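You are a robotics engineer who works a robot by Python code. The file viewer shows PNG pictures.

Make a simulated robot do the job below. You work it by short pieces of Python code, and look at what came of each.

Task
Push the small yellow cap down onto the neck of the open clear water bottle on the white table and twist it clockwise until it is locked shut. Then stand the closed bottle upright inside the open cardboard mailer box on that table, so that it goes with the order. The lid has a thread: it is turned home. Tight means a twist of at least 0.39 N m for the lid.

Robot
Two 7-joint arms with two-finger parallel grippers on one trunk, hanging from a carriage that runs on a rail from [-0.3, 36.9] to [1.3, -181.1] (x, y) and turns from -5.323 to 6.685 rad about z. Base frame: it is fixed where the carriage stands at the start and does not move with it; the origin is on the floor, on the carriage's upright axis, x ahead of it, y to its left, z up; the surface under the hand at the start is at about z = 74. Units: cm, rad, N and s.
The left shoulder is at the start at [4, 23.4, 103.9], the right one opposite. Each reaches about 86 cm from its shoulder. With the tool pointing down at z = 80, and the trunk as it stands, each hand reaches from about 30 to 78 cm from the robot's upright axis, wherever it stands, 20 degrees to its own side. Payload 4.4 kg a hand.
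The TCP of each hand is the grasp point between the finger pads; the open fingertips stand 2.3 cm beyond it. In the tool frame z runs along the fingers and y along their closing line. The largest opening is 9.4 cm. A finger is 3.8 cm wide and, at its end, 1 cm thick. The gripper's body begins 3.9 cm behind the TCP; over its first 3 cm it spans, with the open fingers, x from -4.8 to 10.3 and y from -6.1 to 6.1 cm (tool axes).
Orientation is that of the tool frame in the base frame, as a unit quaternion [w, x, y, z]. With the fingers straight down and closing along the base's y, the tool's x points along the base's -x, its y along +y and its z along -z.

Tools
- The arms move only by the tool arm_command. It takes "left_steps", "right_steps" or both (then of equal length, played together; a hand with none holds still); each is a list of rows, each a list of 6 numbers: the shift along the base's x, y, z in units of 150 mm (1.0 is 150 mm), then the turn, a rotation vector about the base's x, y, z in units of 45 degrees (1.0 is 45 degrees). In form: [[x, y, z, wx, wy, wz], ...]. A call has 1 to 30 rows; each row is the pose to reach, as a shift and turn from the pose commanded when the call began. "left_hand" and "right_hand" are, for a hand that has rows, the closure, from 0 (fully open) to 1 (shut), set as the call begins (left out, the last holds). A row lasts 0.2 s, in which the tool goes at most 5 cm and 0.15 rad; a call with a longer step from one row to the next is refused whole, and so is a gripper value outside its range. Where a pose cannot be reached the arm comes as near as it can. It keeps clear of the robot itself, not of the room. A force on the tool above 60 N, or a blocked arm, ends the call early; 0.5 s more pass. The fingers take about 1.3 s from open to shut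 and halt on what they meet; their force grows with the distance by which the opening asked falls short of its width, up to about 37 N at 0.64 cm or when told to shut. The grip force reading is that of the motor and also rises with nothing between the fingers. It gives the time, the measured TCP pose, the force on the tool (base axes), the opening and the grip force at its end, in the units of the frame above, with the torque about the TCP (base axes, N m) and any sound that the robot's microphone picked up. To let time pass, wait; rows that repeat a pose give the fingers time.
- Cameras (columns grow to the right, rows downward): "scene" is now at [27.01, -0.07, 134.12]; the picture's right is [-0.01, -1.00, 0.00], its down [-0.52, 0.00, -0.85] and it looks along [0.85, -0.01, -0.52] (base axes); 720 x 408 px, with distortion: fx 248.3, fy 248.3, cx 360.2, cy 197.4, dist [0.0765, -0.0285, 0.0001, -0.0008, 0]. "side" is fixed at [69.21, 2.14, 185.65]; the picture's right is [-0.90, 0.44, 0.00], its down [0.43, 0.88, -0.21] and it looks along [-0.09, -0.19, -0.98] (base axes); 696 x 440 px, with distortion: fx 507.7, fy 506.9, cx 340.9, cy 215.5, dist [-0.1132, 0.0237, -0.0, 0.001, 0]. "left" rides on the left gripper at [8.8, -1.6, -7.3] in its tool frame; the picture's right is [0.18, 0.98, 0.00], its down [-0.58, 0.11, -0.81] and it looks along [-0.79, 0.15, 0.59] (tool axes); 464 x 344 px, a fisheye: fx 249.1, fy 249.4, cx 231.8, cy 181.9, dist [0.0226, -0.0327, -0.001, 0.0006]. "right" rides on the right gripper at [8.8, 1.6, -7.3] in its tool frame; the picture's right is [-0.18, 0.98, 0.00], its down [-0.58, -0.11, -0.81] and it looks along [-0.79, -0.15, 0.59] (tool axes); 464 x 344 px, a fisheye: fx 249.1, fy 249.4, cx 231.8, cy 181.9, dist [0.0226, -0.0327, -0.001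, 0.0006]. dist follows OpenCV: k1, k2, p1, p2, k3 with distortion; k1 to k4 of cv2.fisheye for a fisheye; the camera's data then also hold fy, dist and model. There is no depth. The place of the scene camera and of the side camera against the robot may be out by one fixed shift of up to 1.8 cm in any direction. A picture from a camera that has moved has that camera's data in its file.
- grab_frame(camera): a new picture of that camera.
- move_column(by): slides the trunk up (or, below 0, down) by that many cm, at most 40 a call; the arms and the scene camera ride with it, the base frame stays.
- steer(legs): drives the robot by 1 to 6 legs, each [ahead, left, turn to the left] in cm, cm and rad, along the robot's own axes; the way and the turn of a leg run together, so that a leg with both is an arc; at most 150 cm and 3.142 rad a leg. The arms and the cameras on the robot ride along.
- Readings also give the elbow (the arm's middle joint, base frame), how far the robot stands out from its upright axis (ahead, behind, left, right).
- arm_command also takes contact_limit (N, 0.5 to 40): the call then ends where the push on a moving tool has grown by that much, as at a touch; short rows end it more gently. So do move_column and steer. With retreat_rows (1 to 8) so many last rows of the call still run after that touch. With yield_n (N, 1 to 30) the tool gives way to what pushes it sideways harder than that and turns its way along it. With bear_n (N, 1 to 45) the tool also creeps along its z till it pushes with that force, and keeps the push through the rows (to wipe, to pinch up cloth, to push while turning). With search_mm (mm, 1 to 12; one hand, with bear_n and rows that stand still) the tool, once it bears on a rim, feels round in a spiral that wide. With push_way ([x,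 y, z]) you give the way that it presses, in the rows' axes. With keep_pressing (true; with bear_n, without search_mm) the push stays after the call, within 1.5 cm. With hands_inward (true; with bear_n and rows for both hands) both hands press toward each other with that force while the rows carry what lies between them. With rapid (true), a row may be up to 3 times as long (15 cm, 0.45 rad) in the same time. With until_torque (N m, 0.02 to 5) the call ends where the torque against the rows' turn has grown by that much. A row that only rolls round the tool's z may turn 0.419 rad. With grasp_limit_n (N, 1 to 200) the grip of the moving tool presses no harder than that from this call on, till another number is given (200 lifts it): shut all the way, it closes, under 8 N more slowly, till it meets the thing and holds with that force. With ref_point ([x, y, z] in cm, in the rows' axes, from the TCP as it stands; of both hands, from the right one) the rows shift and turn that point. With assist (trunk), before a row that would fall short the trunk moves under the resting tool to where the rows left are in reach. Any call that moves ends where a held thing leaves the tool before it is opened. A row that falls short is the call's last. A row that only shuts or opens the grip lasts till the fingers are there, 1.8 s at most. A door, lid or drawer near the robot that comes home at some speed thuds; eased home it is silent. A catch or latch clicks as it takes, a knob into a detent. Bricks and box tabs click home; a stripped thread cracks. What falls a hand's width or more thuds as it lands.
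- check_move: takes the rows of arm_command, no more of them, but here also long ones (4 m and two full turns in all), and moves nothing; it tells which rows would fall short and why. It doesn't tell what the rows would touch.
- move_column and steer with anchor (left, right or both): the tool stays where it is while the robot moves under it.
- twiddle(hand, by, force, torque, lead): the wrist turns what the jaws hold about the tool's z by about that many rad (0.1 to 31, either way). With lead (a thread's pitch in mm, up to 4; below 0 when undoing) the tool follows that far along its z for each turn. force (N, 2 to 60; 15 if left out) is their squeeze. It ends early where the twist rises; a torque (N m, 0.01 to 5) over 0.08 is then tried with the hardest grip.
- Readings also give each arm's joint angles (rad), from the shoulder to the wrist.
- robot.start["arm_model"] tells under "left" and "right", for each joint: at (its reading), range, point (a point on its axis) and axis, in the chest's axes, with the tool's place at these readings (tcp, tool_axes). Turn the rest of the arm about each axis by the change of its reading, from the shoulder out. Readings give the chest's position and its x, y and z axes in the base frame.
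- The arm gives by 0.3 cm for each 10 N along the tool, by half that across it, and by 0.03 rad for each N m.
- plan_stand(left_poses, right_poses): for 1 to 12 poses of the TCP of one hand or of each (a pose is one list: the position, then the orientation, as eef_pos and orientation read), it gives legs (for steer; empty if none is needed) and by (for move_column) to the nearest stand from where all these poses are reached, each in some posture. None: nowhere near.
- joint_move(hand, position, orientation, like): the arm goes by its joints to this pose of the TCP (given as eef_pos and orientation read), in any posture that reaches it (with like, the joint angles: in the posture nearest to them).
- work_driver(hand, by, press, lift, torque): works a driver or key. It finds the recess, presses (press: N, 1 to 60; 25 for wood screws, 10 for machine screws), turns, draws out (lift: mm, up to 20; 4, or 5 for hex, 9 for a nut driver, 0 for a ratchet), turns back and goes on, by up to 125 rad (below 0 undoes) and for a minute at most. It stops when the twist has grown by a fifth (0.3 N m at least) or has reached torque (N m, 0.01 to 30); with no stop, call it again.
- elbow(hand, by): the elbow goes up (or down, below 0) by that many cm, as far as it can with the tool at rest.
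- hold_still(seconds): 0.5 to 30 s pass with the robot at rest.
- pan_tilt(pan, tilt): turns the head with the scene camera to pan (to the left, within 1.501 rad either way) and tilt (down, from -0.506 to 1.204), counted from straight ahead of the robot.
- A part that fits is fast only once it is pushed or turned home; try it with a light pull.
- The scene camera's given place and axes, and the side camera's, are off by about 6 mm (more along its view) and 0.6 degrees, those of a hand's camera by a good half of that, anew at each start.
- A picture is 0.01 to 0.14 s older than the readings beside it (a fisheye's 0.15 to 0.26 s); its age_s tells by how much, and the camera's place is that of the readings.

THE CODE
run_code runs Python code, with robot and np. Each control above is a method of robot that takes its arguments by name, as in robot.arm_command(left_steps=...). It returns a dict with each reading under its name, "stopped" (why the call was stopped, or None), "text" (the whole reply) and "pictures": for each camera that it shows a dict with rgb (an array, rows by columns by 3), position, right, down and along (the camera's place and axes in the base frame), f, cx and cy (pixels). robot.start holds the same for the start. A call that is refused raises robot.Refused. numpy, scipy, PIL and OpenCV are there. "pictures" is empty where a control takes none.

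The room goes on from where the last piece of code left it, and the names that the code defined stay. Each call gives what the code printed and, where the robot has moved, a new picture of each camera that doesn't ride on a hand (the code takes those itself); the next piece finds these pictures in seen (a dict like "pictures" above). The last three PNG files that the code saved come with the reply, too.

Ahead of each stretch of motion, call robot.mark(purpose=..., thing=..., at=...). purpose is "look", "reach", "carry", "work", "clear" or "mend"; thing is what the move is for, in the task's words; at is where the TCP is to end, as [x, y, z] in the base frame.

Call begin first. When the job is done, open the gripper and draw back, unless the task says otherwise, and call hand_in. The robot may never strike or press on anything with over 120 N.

Request:
begin()

```text
The code runs in /workdir/runs/start0.
clock: 0.0
left_eef_pos: [59.23, 17.2, 114.82]
left_orientation: [0.0, 0.001, 1.0, 0.0]
left_ft_force: [-0.9, 0.3, -0.4]
left_ft_torque: [0.01, -0.02, -0.01]
left_finger_gap: 9.4
left_grasp_force: 0.0
left_joint angles: [1.922, 0.429, -1.367, 1.173, 1.749, -2.011, 0.817]
left_elbow: [36.91, 36.3, 116.97]
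right_eef_pos: [53.45, -34.2, 117.02]
right_orientation: [0.0, 0.0, 1.0, 0.0]
right_ft_force: [0.3, 0.4, 0.9]
right_ft_torque: [-0.02, 0.04, 0.0]
right_finger_gap: 9.43
right_grasp_force: 0.1
right_joint angles: [2.115, 0.81, -1.59, 1.36, -1.264, 2.011, -2.527]
right_elbow: [27.79, -48.27, 118.14]
trunk travel left (down, up): [-25.6, 51.4]
robot x, y, heading: [-0.13, 0.09, 0.001]
stands out: [64.7, 9.4, 44.0, 55.4]
chest position: [0.02, 0.01, 103.93]
chest axes: [[1.0, 0.0, 0.0], [0.0, 1.0, 0.0], [0.0, 0.0, 1.0]]
head pan, tilt: [-0.007, 0.55]
at 0 s; pictures: scene, side
```

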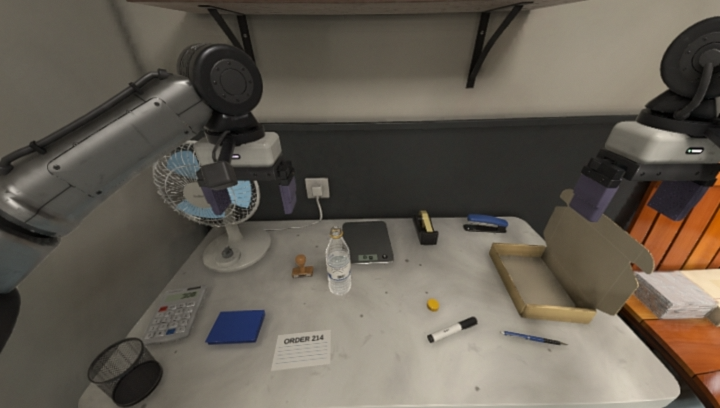

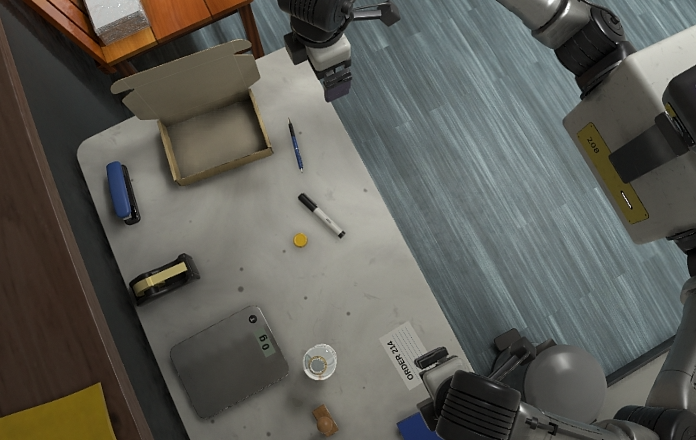

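```python
import cv2, json
from PIL import Image
print(robot.start.keys())
print(robot.start["arm_model"])
P={}
for c in ["scene","side","left","right"]:
    r=robot.grab_frame(camera=c)
    p=r["pictures"][c]; P[c]=p
    print(c,{k:v for k,v in p.items() if k!="rgb"})
def sv(p,name,box=None,s=2):
    im=Image.fromarray(np.asarray(p["rgb"]).astype(np.uint8))
    if box: im=im.crop(box)
    im=im.resize((int(im.width*s),int(im.height*s)),Image.LANCZOS); im.save(name)
sv(P["scene"],"a.png",(270,180,680,380),3.5)
sv(P["left"],"b.png")
sv(P["right"],"c.png")
```

```text
dict_keys(['stopped', 'text', 'clock', 'left_eef_pos', 'left_orientation', 'left_ft_force', 'left_ft_torque', 'left_finger_gap', 'left_grasp_force', 'left_joint angles', 'left_elbow', 'right_eef_pos', 'right_orientation', 'right_ft_force', 'right_ft_torque', 'right_finger_gap', 'right_grasp_force', 'right_joint angles', 'right_elbow', 'trunk travel left (down, up)', 'robot x, y, heading', 'stands out', 'chest position', 'chest axes', 'head pan, tilt', 'pictures', 'arm_model'])
{'left': {'at': [1.92108, 0.42918, -1.36694, 1.17304, 1.74882, -2.0101, 0.81751], 'range': [[-1.15192, 2.96706], [-0.40143, 2.56563], [-2.56563, 2.56563], [0.03491, 2.51327], [-2.86234, 2.86234], [-2.00713, 2.00713], [-3.00197, 3.00197]], 'point': [[4.0, 16.14, 0.0], [4.0, 23.43, 0.0], [13.6, 28.11, 3.51], [36.96, 36.23, 12.72], [45.5, 31.64, 17.65], [59.22, 17.04, 27.06], [59.21, 17.04, 21.56]], 'axis': [[0.0, -1.0, 0.0], [-0.3432, 0.0, 0.9393], [-0.8541, -0.4161, -0.3121], [0.4152, -0.1842, -0.8909], [-0.6196, 0.6597, -0.4252], [-0.729, -0.6845, 0.0004], [0.0003, 0.0002, 1.0]], 'slides': [False, False, False, False, False, False, False], 'tcp': [59.21, 17.03, 10.86], 'tool_axes': [[-1.0, -0.0005, 0.0003], [-0.0005, 1.0, -0.0002], [-0.0003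, -0.0002, -1.0]]}, 'right': {'at': [2.11604, 0.81036, -1.59069, 1.35944, -1.26275, 2.00992, -2.52654], 'range': [[-1.15192, 2.96706], [-0.40143, 2.56563], [-2.56563, 2.56563], [0.03491, 2.51327], [-2.86234, 2.86234], [-2.00713, 2.00713], [-3.00197, 3.00197]], 'point': [[4.0, -16.14, 0.0], [4.0, -23.44, 0.0], [10.62, -31.58, 4.02], [28.04, -48.42, 14.51], [37.13, -45.65, 19.8], [53.49, -34.1, 29.22], [53.5, -34.1, 23.72]], 'axis': [[0.0, -1.0, 0.0], [0.5185, 0.0, -0.855], [0.5893, -0.7246, 0.3574], [-0.5061, 0.0138, 0.8624], [0.7394, 0.5217, 0.4256], [-0.5766, 0.817, 0.0001], [0.0003, 0.0003, -1.0]], 'slides': [False, False, False, False, False, False, False], 'tcp': [53.5, -34.09, 13.02], 'tool_axes': [[-1.0, 0.0004, -0.0003], [0.0004, 1.0, 0.0003], [0.0003, 0.0003, -1.0]]}}
scene {'position': array([ 2.7010e+01, -7.0000e-02,  1.3412e+02]), 'right': array([-0.0066, -1.    ,  0.    ]), 'down': array([-0.523 ,  0.0034, -0.8524]), 'along': array([ 0.8523, -0.0056, -0.523 ]), 'f': 248.3, 'cx': 360.2, 'cy': 197.4, 'fy': 248.3, 'dist': array([ 0.0765, -0.0285,  0.0001, -0.0008,  0.    ]), 'model': 'radial', 'age_s': 0.026}
side {'position': array([ 69.21,   2.14, 185.65]), 'right': array([-0.897 ,  0.4421,  0.    ]), 'down': array([ 0.4321,  0.8766, -0.212 ]), 'along': array([-0.0937, -0.1902, -0.9773]), 'f': 507.7, 'cx': 340.9, 'cy': 215.5, 'fy': 506.9, 'dist': array([-0.1132,  0.0237, -0.    ,  0.001 ,  0.    ]), 'model': 'radial', 'age_s': 0.033}
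left {'position': array([ 50.43,  15.38, 122.06]), 'right': array([-0.185 ,  0.9827, -0.0016]), 'down': array([0.5813, 0.1108, 0.8061]), 'along': array([ 0.7924,  0.1481, -0.5917]), 'f': 249.1, 'cx': 231.8, 'cy': 181.9, 'fy': 249.4, 'dist': array([ 0.0226, -0.0327, -0.001 ,  0.0006]), 'model': 'fisheye', 'age_s': 0.218}
right {'position': array([ 44.72, -32.51, 124.11]), 'right': array([1.833e-01, 9.830e-01, 3.000e-04]), 'down': array([ 0.5813, -0.1086,  0.8063]), 'along': array([ 0.7927, -0.1477, -0.5914]), 'f': 249.1, 'cx': 231.8, 'cy': 181.9, 'fy': 249.4, 'dist': array([ 0.0226, -0.0327, -0.001 ,  0.0006]), 'model': 'fisheye', 'age_s': 0.193}
at 0 s; pictures: a.png, b.png, c.png
```

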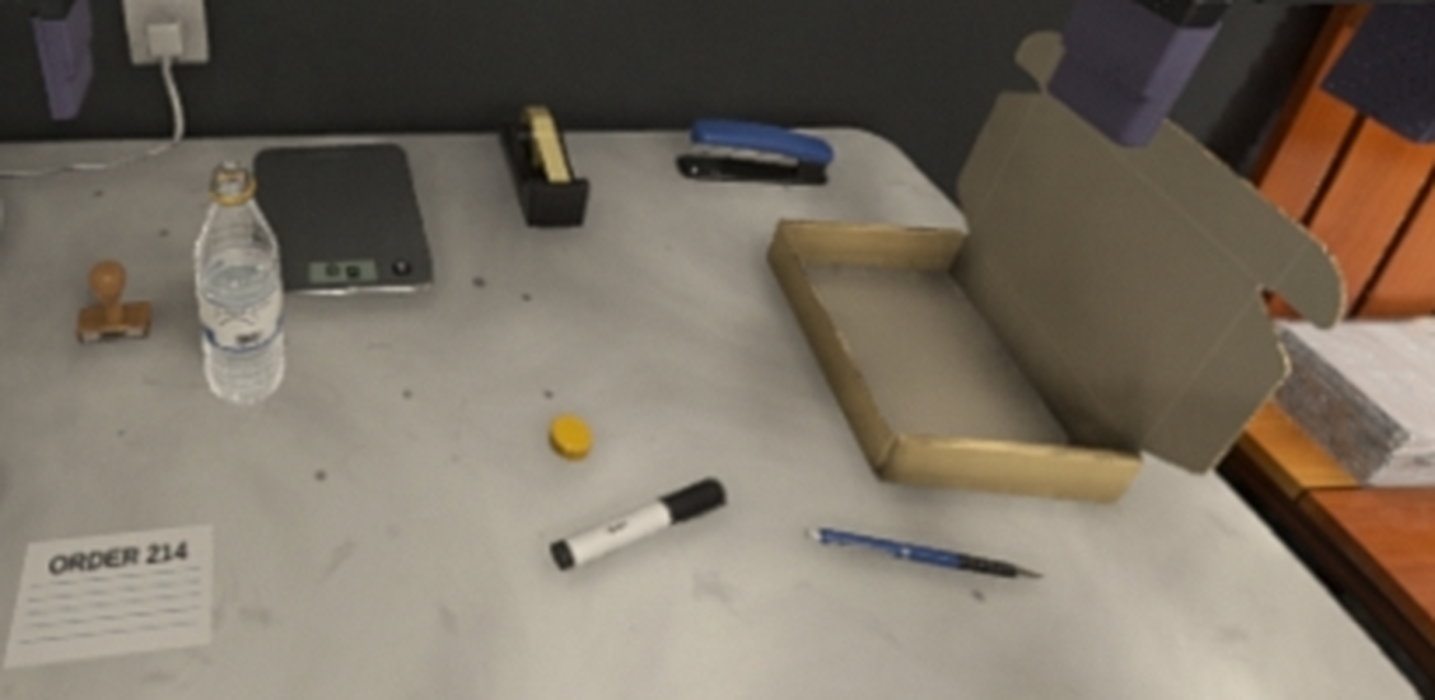

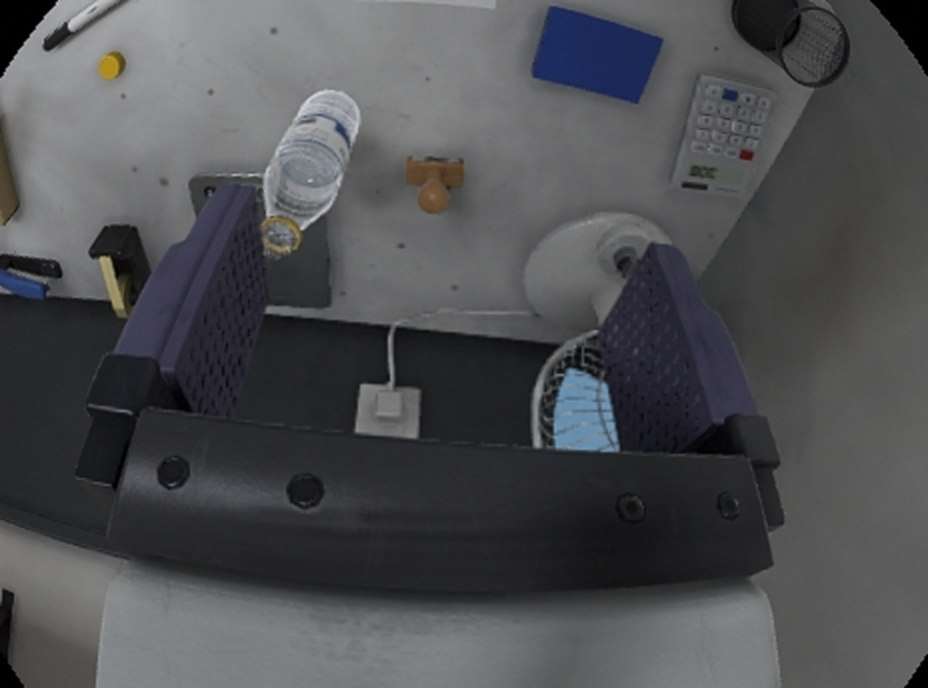

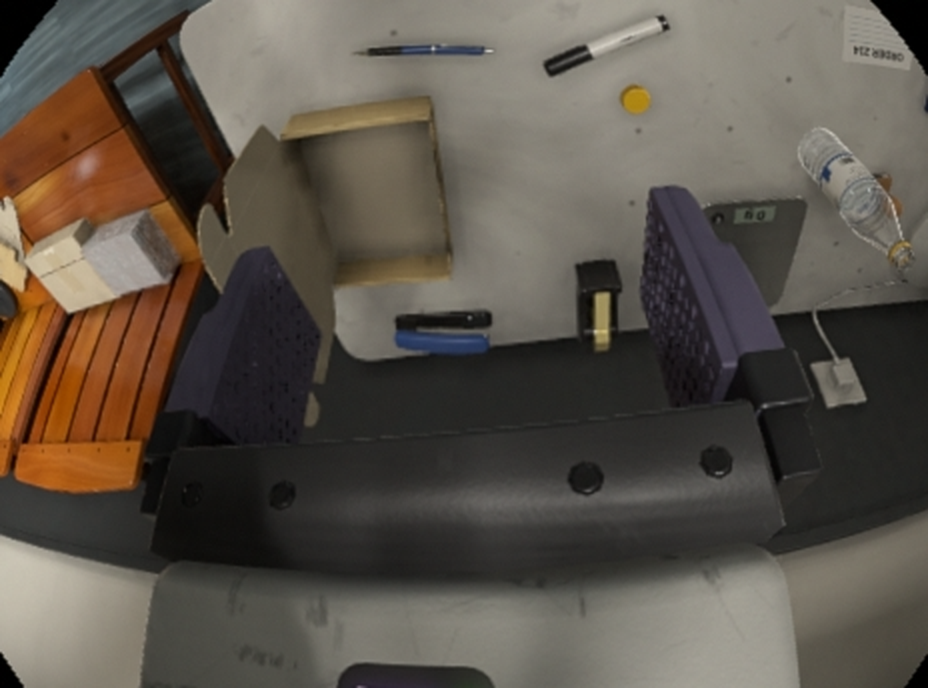

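```python
from PIL import ImageDraw
from scipy.spatial.transform import Rotation as Rot
from scipy.optimize import least_squares
def Kof(p): return np.array([[p["f"],0,p["cx"]],[0,p["fy"],p["cy"]],[0,0,1.]])
def Rof(p): return np.array([p["right"],p["down"],p["along"]])
def ray(p,u,v):
    pt=np.array([[[u,v]]],float)
    if p["model"]=="fisheye": n=cv2.fisheye.undistortPoints(pt,Kof(p),np.array(p["dist"],float))[0,0]
    else: n=cv2.undistortPointsIter(pt,Kof(p),np.array(p["dist"],float),None,None,(3,100,1e-9))[0,0]
    d=Rof(p).T@np.array([n[0],n[1],1]); return np.array(p["position"],float),d/np.linalg.norm(d)
def proj(p,X):
    X=np.atleast_2d(np.array(X,float)); c=(X-p["position"])@Rof(p).T
    if p["model"]=="fisheye": o=cv2.fisheye.projectPoints(c[:,None,:].copy(),np.zeros(3),np.zeros(3),Kof(p),np.array(p["dist"],float))[0]
    else: o=cv2.projectPoints(c,np.zeros(3),np.zeros(3),Kof(p),np.array(p["dist"],float))[0]
    return o.reshape(-1,2)
def onz(p,u,v,z):
    o,d=ray(p,u,v); return o+d*(z-o[2])/d[2]
def tri(obs):
    A=np.zeros((3,3));b=np.zeros(3);rs=[ray(*x) for x in obs]
    for o,d in rs:
        M=np.eye(3)-np.outer(d,d);A+=M;b+=M@o
    X=np.linalg.solve(A,b)
    return X,[round(float(np.linalg.norm(np.cross(X-o,d))),2) for o,d in rs]
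def zoom(p,cx,cy,hw,hh=None,s=8,pts=None,step=10):
    hh=hh or hw
    im=Image.fromarray(np.asarray(p["rgb"]).astype(np.uint8))
    x0,y0=int(cx-hw),int(cy-hh)
    im=im.crop((x0,y0,x0+2*hw,y0+2*hh)).resize((2*hw*s,2*hh*s),Image.BICUBIC)
    d=ImageDraw.Draw(im)
    for x in range(x0,x0+2*hw):
        if x%step==0:
            X=(x-x0+.5)*s; d.line([X,0,X,6],fill="red"); d.text((X-8,7),str(x),fill="red")
    for y in range(y0,y0+2*hh):
        if y%step==0:
            Y=(y-y0+.5)*s; d.line([0,Y,6,Y],fill="red"); d.text((8,Y-5),str(y),fill="red")
    if pts is not None:
        for u,v in pts:
            X=(u-x0+.5)*s;Y=(v-y0+.5)*s; d.ellipse([X-1.2,Y-1.2,X+1.2,Y+1.2],fill=(0,255,0))
    return im
def cat(ims,name):
    W=sum(i.width for i in ims);H=max(i.height for i in ims)
    o=Image.new("RGB",(W,H));x=0
    for i in ims:o.paste(i,(x,0));x+=i.width
    o.save(name)
def avg(cam,n=6):
    ps=[robot.grab_frame(camera=cam)["pictures"][cam] for _ in range(n)]
    p=dict(ps[-1]); p["rgb"]=np.mean([np.asarray(q["rgb"],float) for q in ps],0); return p
for c in P: P[c]=avg(c)
P0=dict(P)
cat([zoom(P["scene"],339,260,25,45),zoom(P["side"],320,362,30,45),zoom(P["left"],154,86,35,45)],"a.png")
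cat([zoom(P["right"],428,100,36,45)],"b.png")
cat([zoom(P["scene"],433,304,15,s=12),zoom(P["side"],300,240,15,s=12),zoom(P["left"],56,33,15,s=12),zoom(P["right"],318,50,15,s=12)],"c.png")
```

```text
at 0 s; pictures: a.png, b.png, c.png
```

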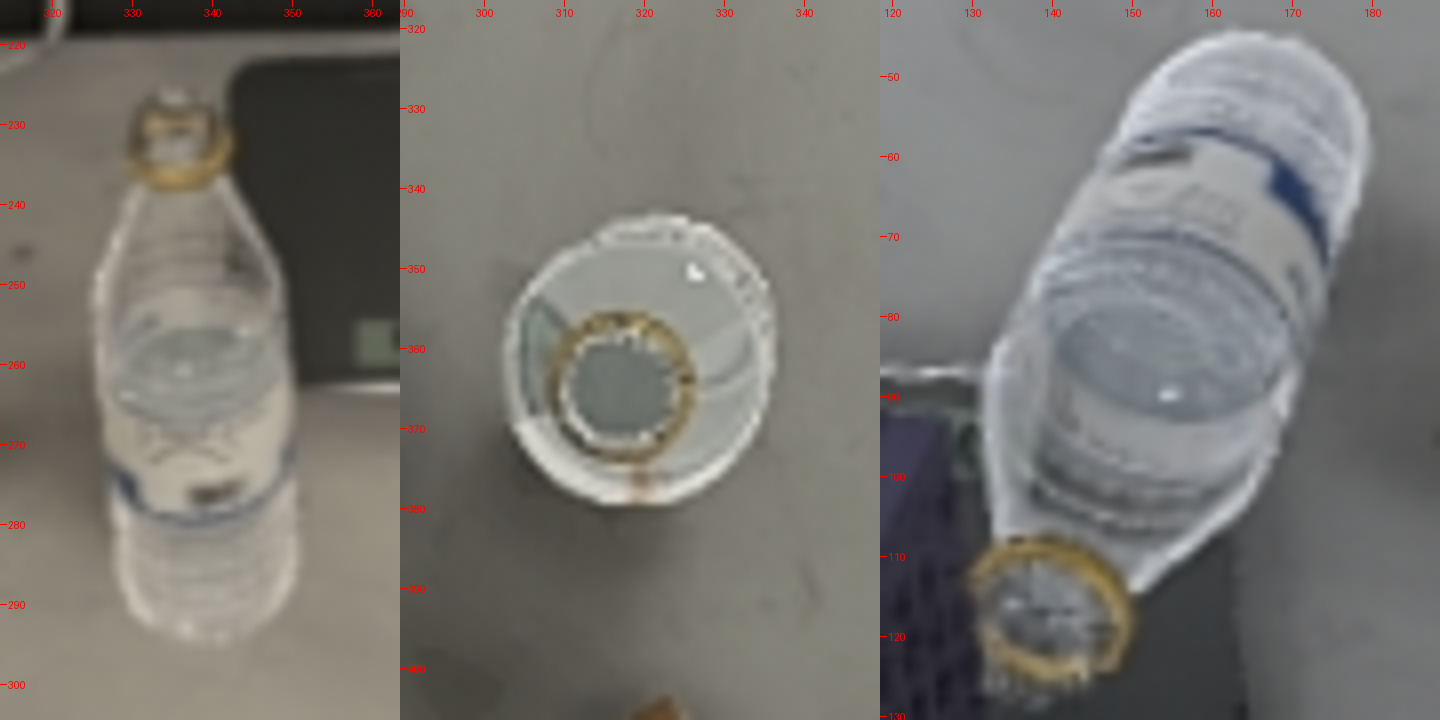

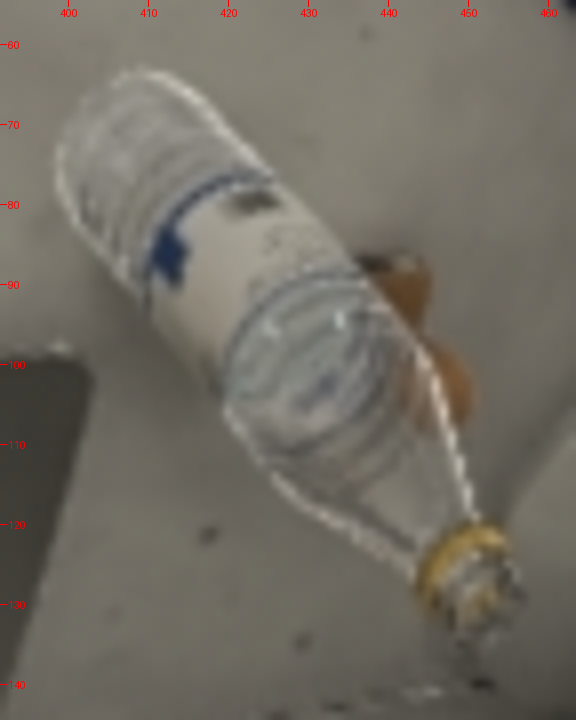

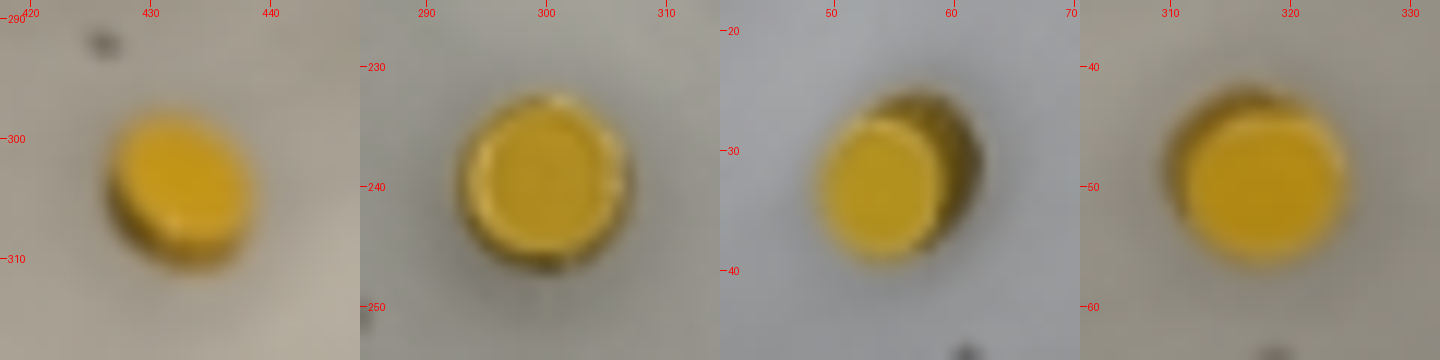

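```python
np.set_printoptions(precision=2,suppress=True)
S,D,L,R_=P["scene"],P["side"],P["left"],P["right"]
cap=[(S,433,303.3),(D,300,239.4),(L,54,33.3),(R_,318,50.2)]
ring=[(S,336,232.8),(D,317.4,364.8),(L,140,116.5),(R_,449.5,126)]
for n,o in [("cap",cap),("ring",ring)]:
    print(n,tri(o),"hands",tri(o[2:]),"no side",tri([o[0],o[2],o[3]]),"fixed",tri(o[:2]))
cat([zoom(D,195,115,90,80,s=4),zoom(S,565,265,90,80,s=4)],"a.png")
cat([zoom(R_,165,115,80,80,s=5)],"b.png")
```

```text
cap (array([ 68.15, -18.86,  76.09]), [0.56, 1.09, 0.69, 0.66]) hands (array([ 67.32, -18.85,  76.51]), [0.06, 0.06]) no side (array([ 67.41, -18.87,  76.91]), [0.52, 0.26, 0.32]) fixed (array([ 69.  , -18.96,  75.61]), [0.54, 0.54])
ring (array([75.16,  6.23, 93.94]), [0.64, 0.89, 0.49, 0.84]) hands (array([74.15,  6.22, 94.36]), [0.06, 0.06]) no side (array([74.17,  5.93, 94.62]), [0.54, 0.35, 0.27]) fixed (array([76.05,  6.15, 93.53]), [0.41, 0.41])
at 0 s; pictures: a.png, b.png
```

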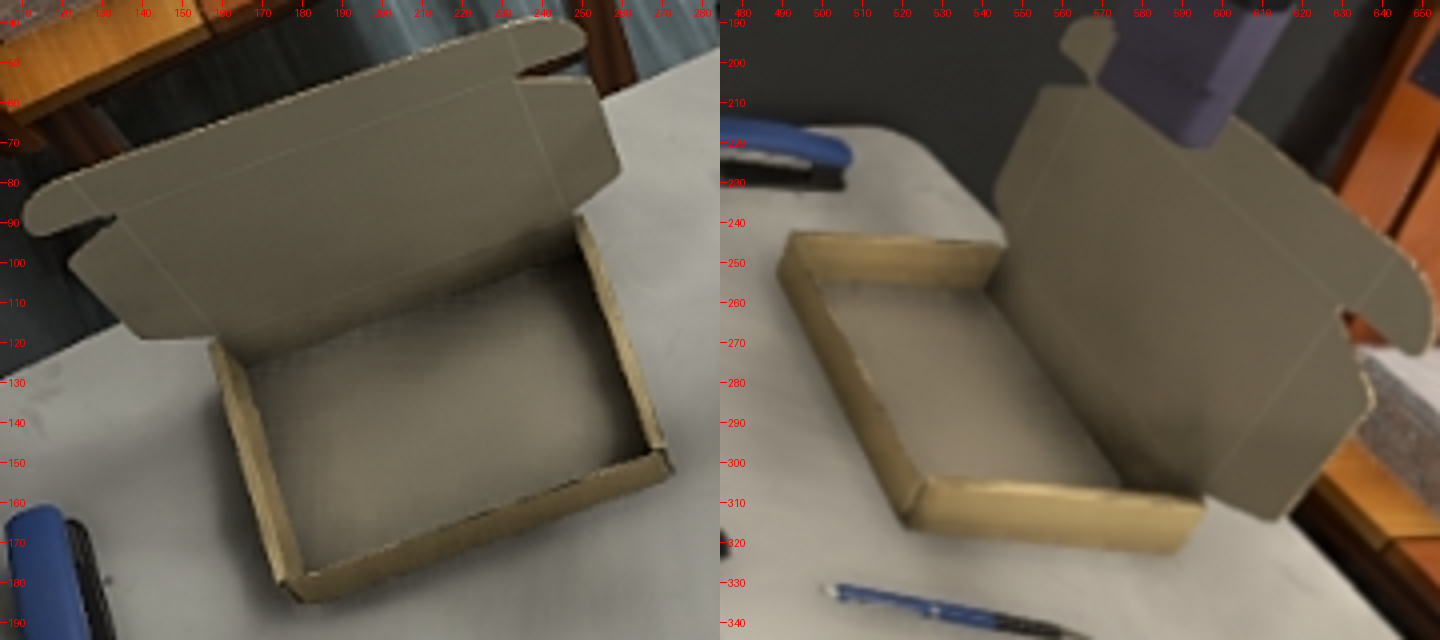

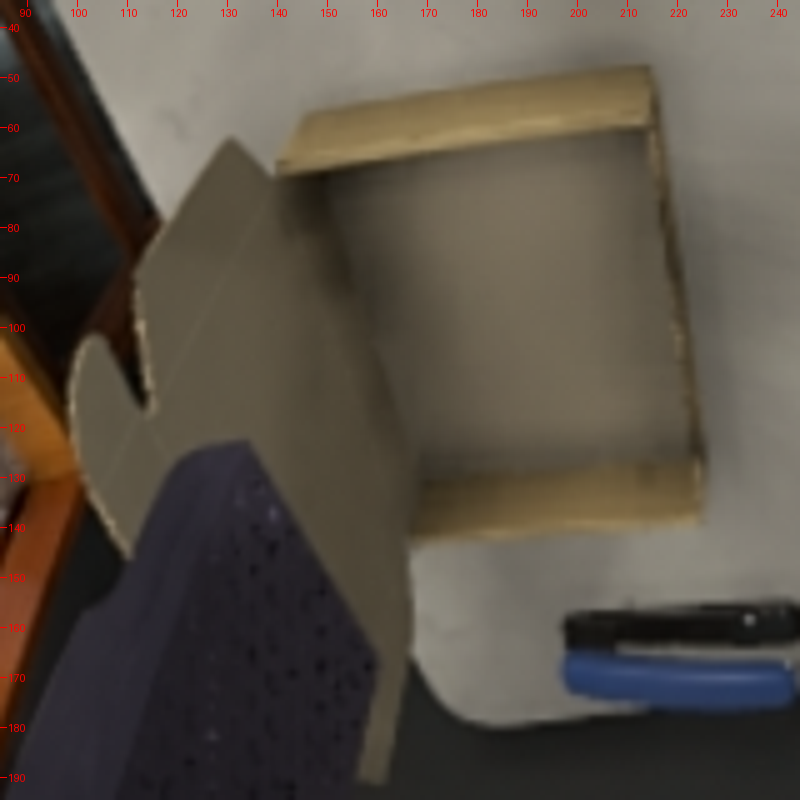

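```python
pts={"top near-left":[(S,526,304.3),(D,270,146.5),(R_,216,59.5)],
"bot near-left":[(S,521.5,316),(D,272.5,152.5),(R_,214.5,47.7)],
"top far-left":[(S,492.5,242.3),(D,173.3,180),(R_,225,139)],
"top near-right":[(S,595.5,309.5),(D,249.5,88),(R_,139.5,67)],
"top far-right":[(S,546,245.5),(D,156.5,120)],
"lid notch near":[(S,629.5,262),(D,233.5,53.5),(R_,114.5,117.5)],
"lid notch far":[(S,567,205),(D,133.5,88.5)],
}
for n,o in pts.items(): print(n,tri(o), tri([o[0],o[-1]]))
# table spots
print("spot", tri([(S,426,292.2),(L,61.3,47.7),(R_,318.5,64.5)]), tri([(L,61.3,47.7),(R_,318.5,64.5)]))
def circ(c,r,z,n=40):
    a=np.linspace(0,2*np.pi,n,endpoint=False); return np.c_[c[0]+r*np.cos(a),c[1]+r*np.sin(a),np.full(n,z)]
b=[74.15,6.22]
M=np.vstack([circ(b,1.6,94.36),circ(b,3.1,76),circ(b,3.1,88.5),circ(b,1.25,96)])
cat([zoom(S,339,260,25,45,pts=proj(S,M)),zoom(L,154,86,35,45,pts=proj(L,M)),zoom(R_,428,100,36,45,pts=proj(R_,M))],"a.png")
c=[67.32,-18.85]
M=np.vstack([circ(c,1.5,76.5),circ(c,1.55,75.1)])
cat([zoom(S,433,304,15,s=12,pts=proj(S,M)),zoom(D,300,240,15,s=12,pts=proj(D,M)),zoom(L,56,33,15,s=12,pts=proj(L,M)),zoom(R_,318,50,15,s=12,pts=proj(R_,M))],"c.png")
for n,(u,v) in {"stamp":(217,85),"pad c1":(276,3.5),"padc2":(330,19),"padc3":(319,51),"padc4":(266,37),"fanbase near":(305,107),"fanbase right":(263,138),"calc":(337,94),"calc2":(350,37)}.items(): print(n,onz(L,u,v,75.5))
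print("stamp top",tri([(S,300.5,258.5),(L,216.5,99.5)]))
```

```text
top near-left (array([ 65.75, -39.64,  79.77]), [0.56, 0.5, 0.61]) (array([ 64.5, -39. ,  81.6]), [0.2, 0.2])
bot near-left (array([ 65.55, -40.02,  75.02]), [0.74, 0.68, 0.96]) (array([ 64.01, -39.23,  77.49]), [0.47, 0.47])
top far-left (array([ 88.44, -42.59,  78.64]), [0.75, 0.39, 0.8]) (array([ 86.11, -41.7 ,  80.76]), [0.52, 0.52])
top near-right (array([ 64.03, -54.78,  79.78]), [0.77, 0.62, 1.1]) (array([ 62.21, -52.81,  82.75]), [0.64, 0.64])
top far-right (array([ 86.61, -57.45,  79.84]), [0.53, 0.53]) (array([ 86.61, -57.45,  79.84]), [0.53, 0.53])
lid notch near (array([ 64.78, -55.35,  94.5 ]), [0.62, 0.37, 0.76]) (array([ 63.2 , -53.55,  96.4 ]), [0.53, 0.53])
lid notch far (array([ 85.93, -57.09,  95.25]), [0.28, 0.28]) (array([ 85.93, -57.09,  95.25]), [0.28, 0.28])
spot (array([ 71.64, -18.32,  75.65]), [0.54, 0.2, 0.41]) (array([ 71.55, -18.33,  75.24]), [0.14, 0.14])
stamp [79.06 17.47 75.5 ]
pad c1 [59.1  24.87 75.5 ]
padc2 [58.88 35.55 75.5 ]
padc3 [66.22 35.97 75.5 ]
padc4 [66.23 24.84 75.5 ]
fanbase near [80.59 38.36 75.5 ]
fanbase right [92.51 31.4  75.5 ]
calc [74.97 44.37 75.5 ]
calc2 [60.98 41.02 75.5 ]
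stamp top (array([79.86, 17.34, 80.45]), [0.48, 0.48])
at 0 s; pictures: a.png, c.png
```

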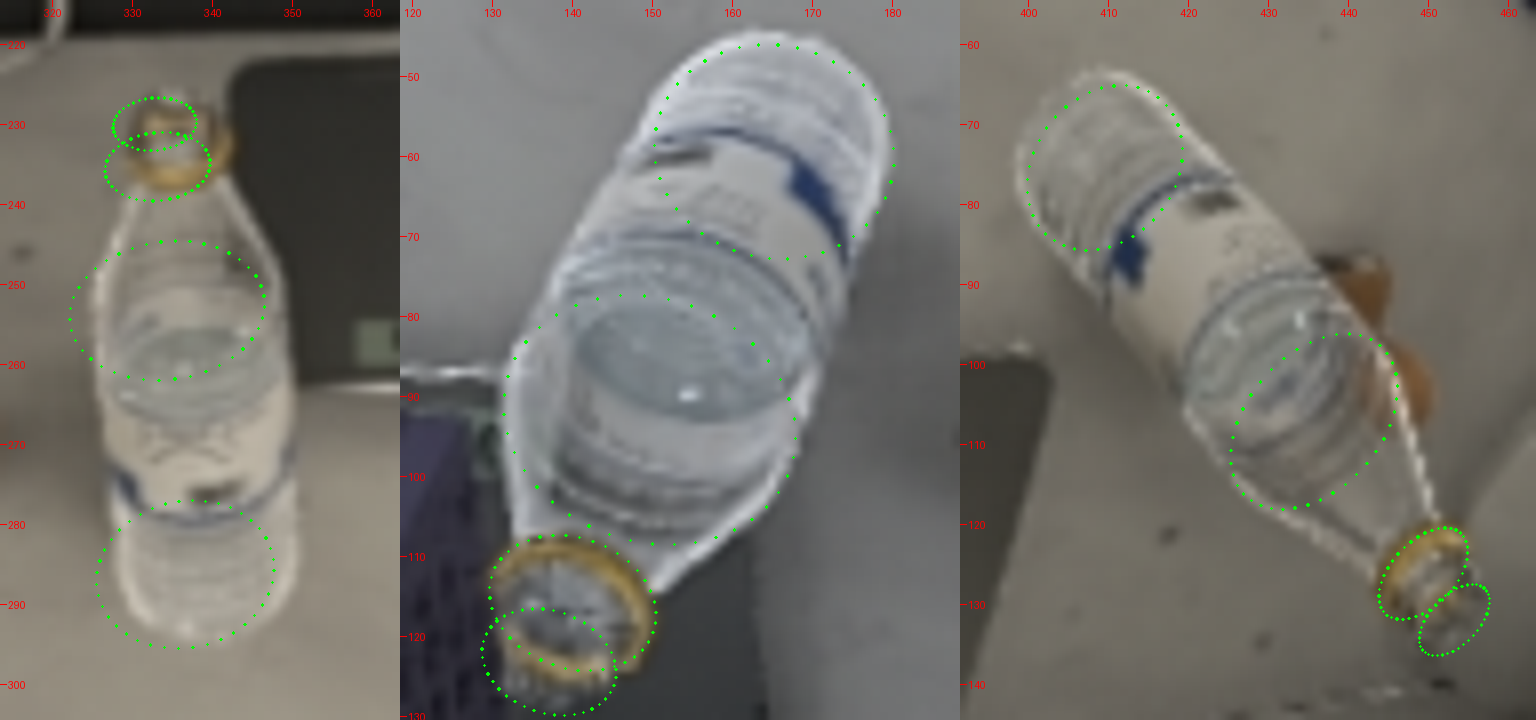

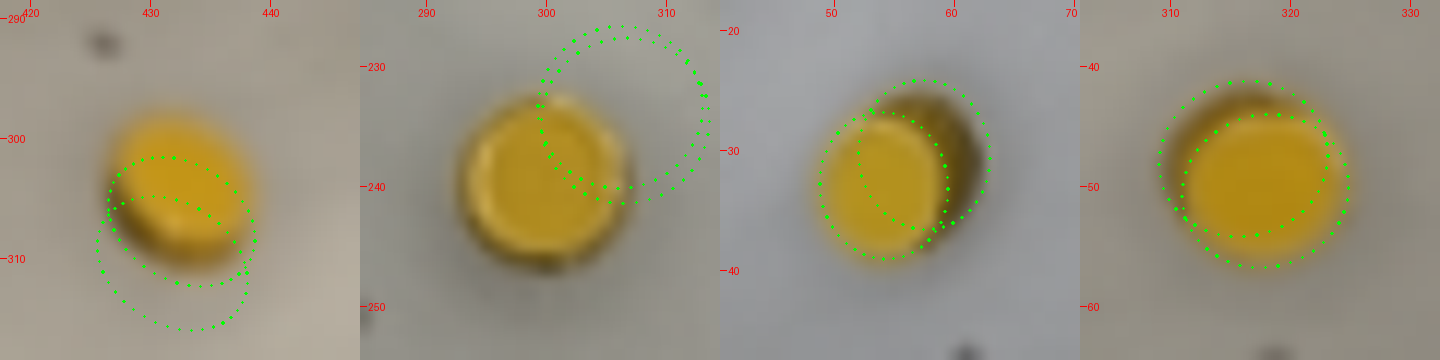

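```python
st=robot.start
def Rq(q): return Rot.from_quat([q[1],q[2],q[3],q[0]])
def toolpts(s,h,pts): return np.array(s[h+"_eef_pos"])+Rq(s[h+"_orientation"]).apply(pts)
tp=[[0,0,0],[1.9,4.7,2.3],[-1.9,4.7,2.3],[1.9,-4.7,2.3],[-1.9,-4.7,2.3],[0,0,-3.9],[0,0,-16.2]]
cat([zoom(D,335,55,75,55,s=8,pts=proj(D,toolpts(st,"right",tp+[[8.8,1.6,-7.3]])+[1.6,0,0]))],"a.png")
cat([zoom(S,235,135,80,95,s=5,pts=proj(S,toolpts(st,"left",tp+[[8.8,-1.6,-7.3]]))),zoom(D,480,380,80,60,s=5)],"b.png")
for n,(u,v) in {"table left edge1":(82,400),"table left edge2":(208,238),"table back":(400,218),"front":(400,406),"right":(678,395)}.items(): print(n,onz(S,u,v,75))
for uv in [(125,30),(160,120),(185,190)]:
    o,d=ray(S,*uv); print(uv,o+d*(110-o[0])/d[0])
sv(S,"c.png",None,2)
```

```text
table left edge1 [49.56 52.97 75.  ]
table left edge2 [96.37 53.06 75.  ]
table back [107.48 -16.53  75.  ]
front [47.9  -7.76 75.  ]
right [ 49.08 -62.45  75.  ]
(125, 30) [110.    61.93 135.74]
(160, 120) [110.    62.76 112.23]
(185, 190) [110.    64.51  86.69]
at 0 s; pictures: a.png, b.png, c.png
```

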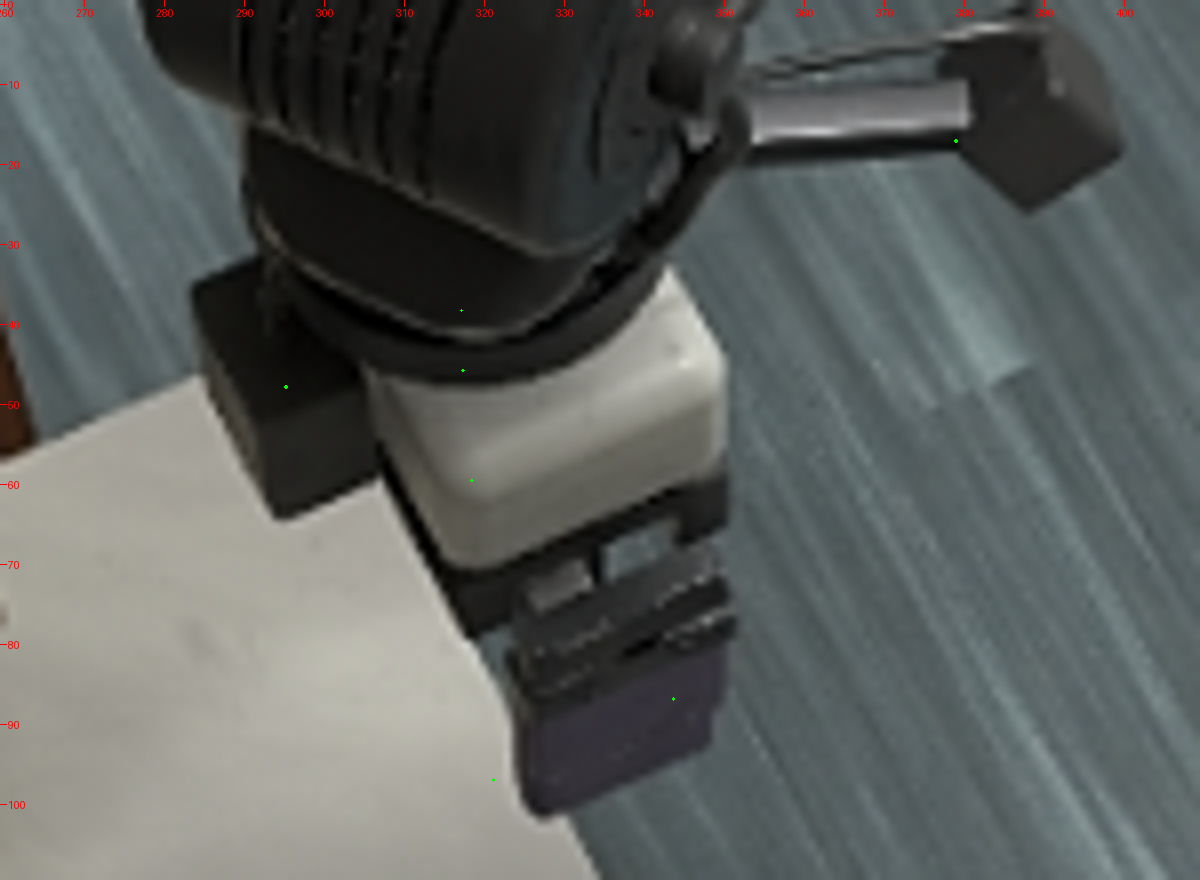

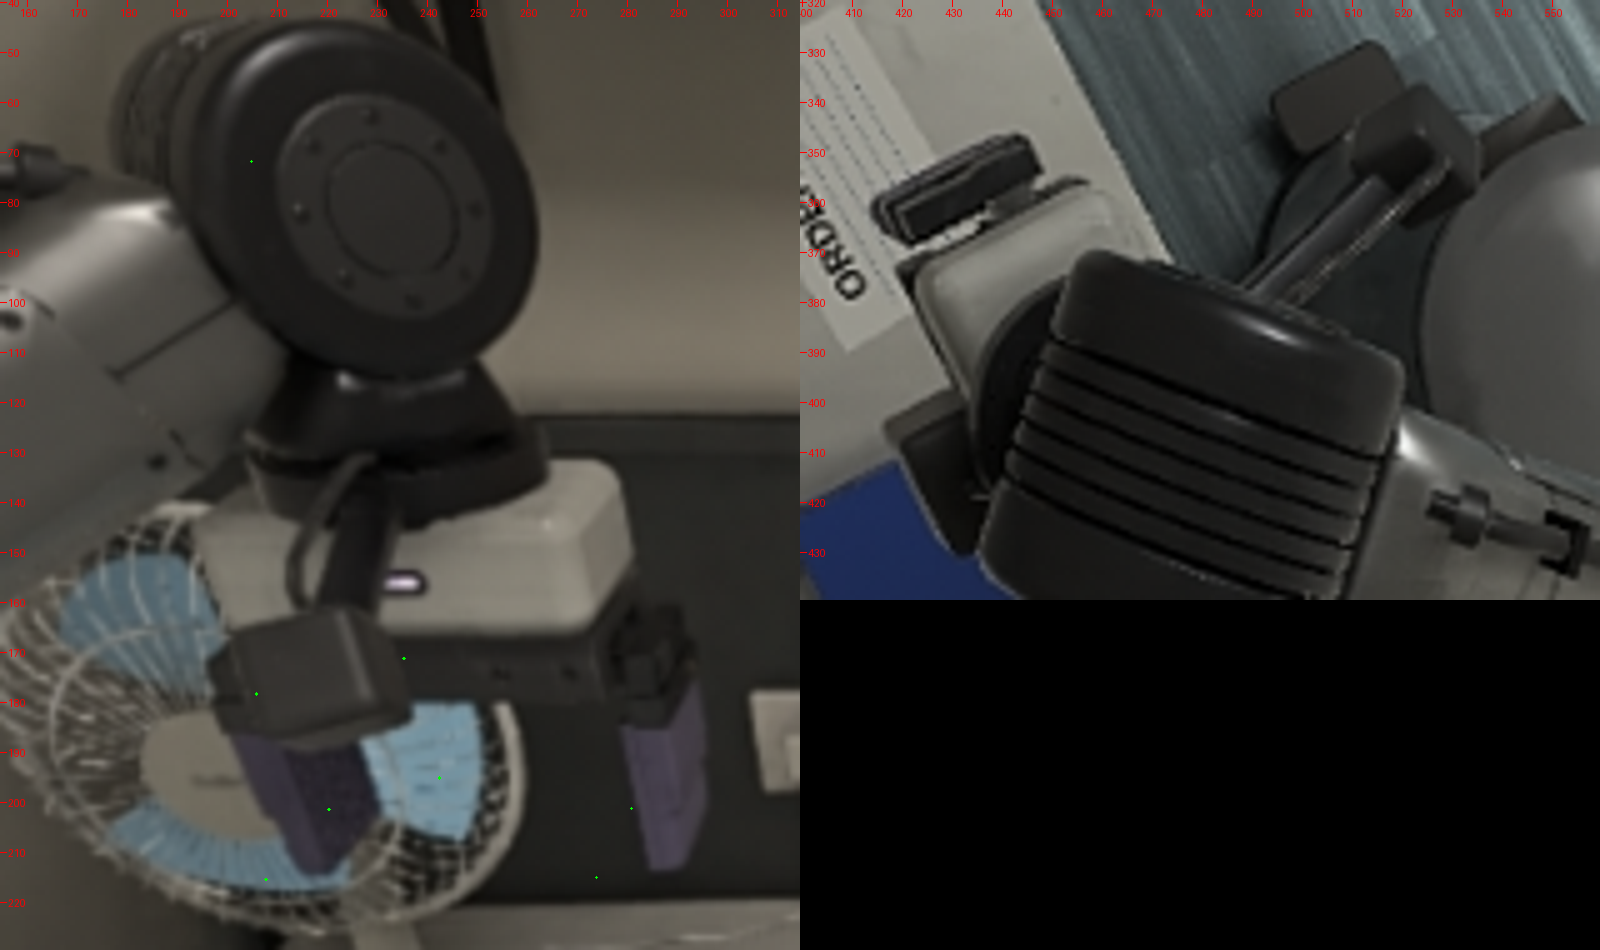

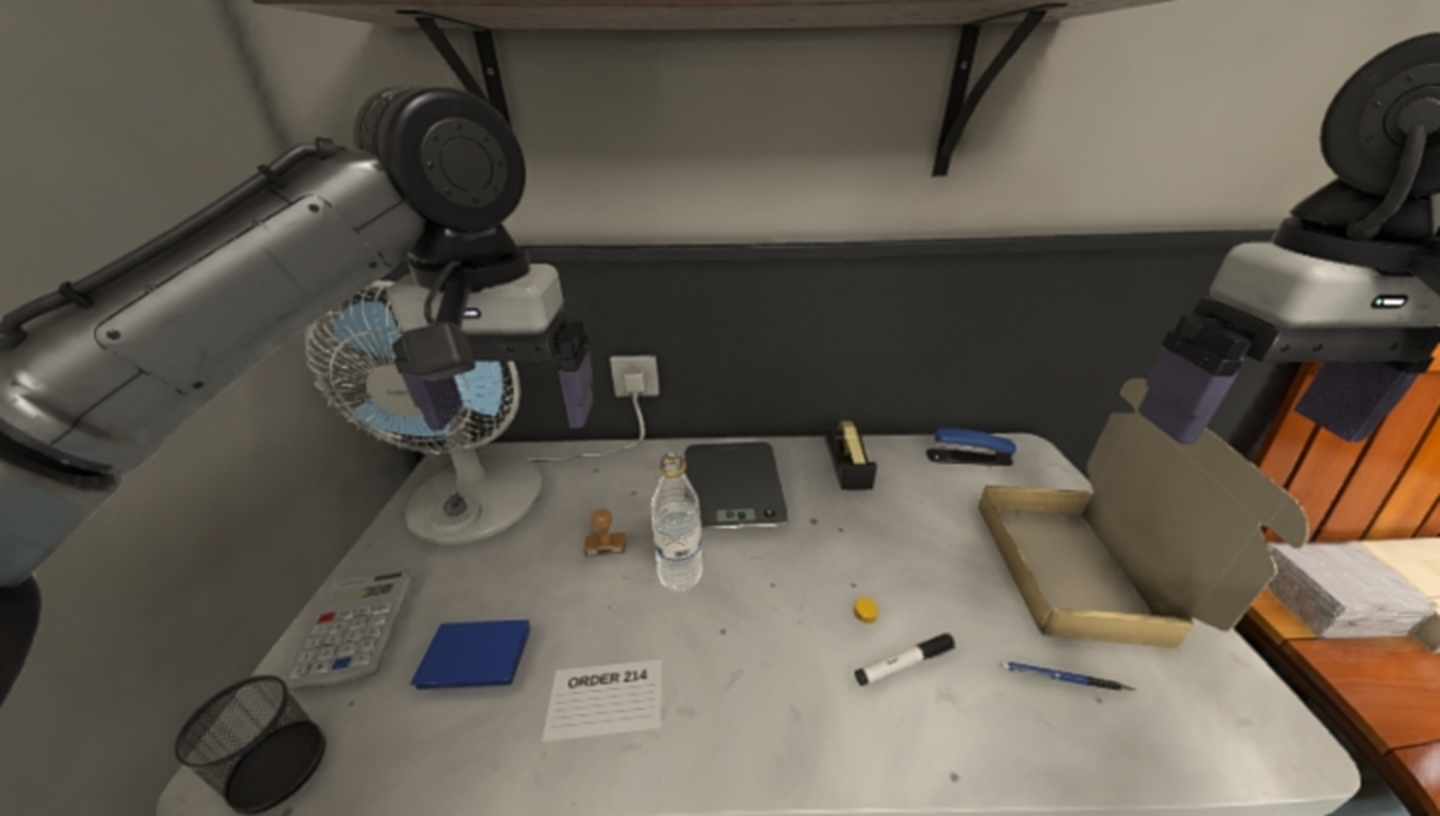

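```python
AM=st["arm_model"]
def fk(h,q):
    m=AM[h]; Rm=np.eye(3); t=np.zeros(3); pts=[]
    for i in range(7):
        p=np.array(m["point"][i]); a=np.array(m["axis"][i]); a=a/np.linalg.norm(a)
        pts.append(Rm@p+t)
        Ri=Rot.from_rotvec(a*(q[i]-m["at"][i])).as_matrix()
        t=Rm@(p-Ri@p)+t; Rm=Rm@Ri
    return Rm@np.array(m["tcp"])+t, Rm@np.array(m["tool_axes"]).T, np.array(pts)
for e in [0.035,0.3,0.5,0.7,0.9]:
    q=list(AM["right"]["at"]);q[3]=e; _,_,p=fk("right",q); print(e,np.linalg.norm(p[5]-p[1]))
def qof(Rm):
    x,y,z,w=(Rm if isinstance(Rm,Rot) else Rot.from_matrix(Rm)).as_quat(); return [float(w),float(x),float(y),float(z)]
def Rdown(yaw): return Rot.from_euler("z",yaw)*Rot.from_matrix(np.diag([-1,1,-1.]))
def Rside(yaw,tilt):
    z=np.array([np.cos(yaw)*np.cos(tilt),np.sin(yaw)*np.cos(tilt),-np.sin(tilt)]); y=np.array([np.sin(yaw),-np.cos(yaw),0]); x=np.cross(y,z)
    return Rot.from_matrix(np.c_[x,y,z])
print(Rside(0,0).as_matrix())
r=robot.plan_stand(left_poses=[[74.2,6.2,84]+qof(Rside(-0.3,0.1))],right_poses=[[74.2,6.2,100]+qof(Rdown(0)),[74.2,6.2,97]+qof(Rdown(-2))])
print(r["text"])
r=robot.plan_stand(left_poses=[[74.2,6.2,84]+qof(Rside(-0.3,0.1)),[63,-10,84]+qof(Rside(-0.7,0.1))],right_poses=[[63,-10,100]+qof(Rdown(0)),[63,-10,97]+qof(Rdown(-2))])
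print(r["text"])
```

```text
0.035 70.09951080704701
0.3 70.1525034581795
0.5 69.38138520418542
0.7 67.92056688048584
0.9 65.78487926440178
[[ 0.  0.  1.]
 [ 0. -1.  0.]
 [ 1.  0.  0.]]
legs: None
by: None
legs: []
by: 0.0
at 0 s; pictures: scene, side
```

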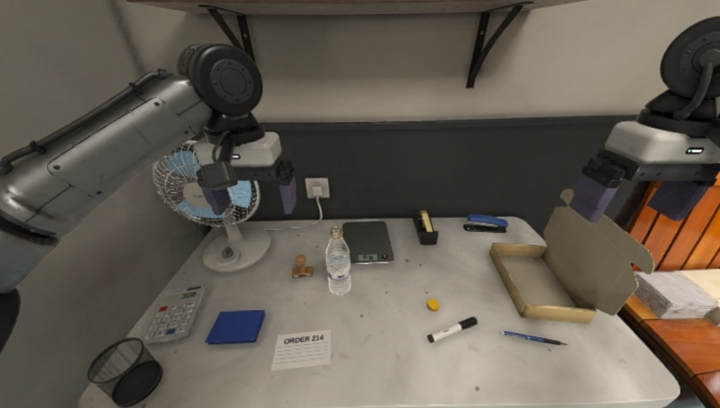

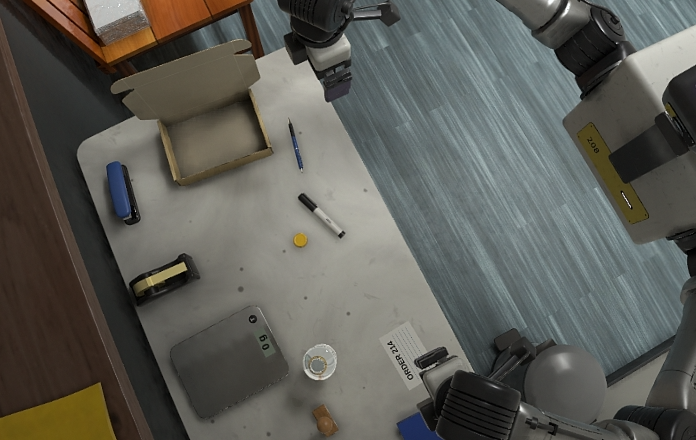

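```python
from scipy.special import comb
cur=st
def pose(h,s=None):
    s=s or cur; return np.array(s[h+"_eef_pos"],float),Rq(s[h+"_orientation"])
def ease(n,a=0.25):
    t=np.arange(1,n+1)/n; v=1/(1-a)
    return np.where(t<a,v*t*t/(2*a),np.where(t>1-a,1-v*(1-t)**2/(2*a),v*(t-a/2)))
def bez(c,s):
    c=np.array(c,float);k=len(c)-1
    return sum(comb(k,i)*s**i*(1-s)**(k-i)*c[i] for i in range(k+1))
def rows(h,ctrl,R1=None,n=15,longway=False,a=0.25,rend=1.0,p0R0=None):
    p0,R0=p0R0 or pose(h); rv=np.zeros(3) if R1 is None else (R1*R0.inv()).as_rotvec()
    if longway: an=np.linalg.norm(rv); rv=rv/an*(an-2*np.pi)
    return [[float(x) for x in np.r_[(bez([p0]+list(ctrl),s)-p0)/15, rv*min(1,s/rend)/(np.pi/4)]] for s in ease(n,a)]
def show(r,hs=("left","right")):
    global cur; cur=r
    print("t",r["clock"],"stopped:",r["stopped"],"chest",r["chest position"])
    for h in hs:
        print(h,r[h+"_eef_pos"],r[h+"_orientation"],"F",r[h+"_ft_force"],"T",r[h+"_ft_torque"],"gap",r[h+"_finger_gap"],r[h+"_grasp_force"],"q",r[h+"_joint angles"],"elb",r[h+"_elbow"])
B0=np.array([74.2,6.2,85.3]); YL=-0.3; RL=Rside(YL,0.06); zl=RL.apply([0,0,1])
pre=B0-zl*11+[0,0,2]
for lw in (False,True):
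    Lr=rows("left",[[60,13,100],pre],RL,n=30,longway=lw,a=0.2)
    print(lw,np.array(Lr[-1]),robot.check_move(left_steps=Lr)["text"])
Rr=rows("right",[[64,-22,100],[67.3,-18.85,84]],Rdown(0.2),n=30,a=0.3)
r=robot.check_move(right_steps=Rr);print(r["text"],r.keys())
```

```text
False [ 0.3  -0.52 -1.79 -2.54  0.39  2.7 ] every row is in reach
True [ 0.3  -0.52 -1.79  2.92 -0.44 -3.1 ] every row is in reach
every row is in reach dict_keys(['stopped', 'text', 'every row is in reach', 'pictures'])
at 0 s; pictures: scene, side
```

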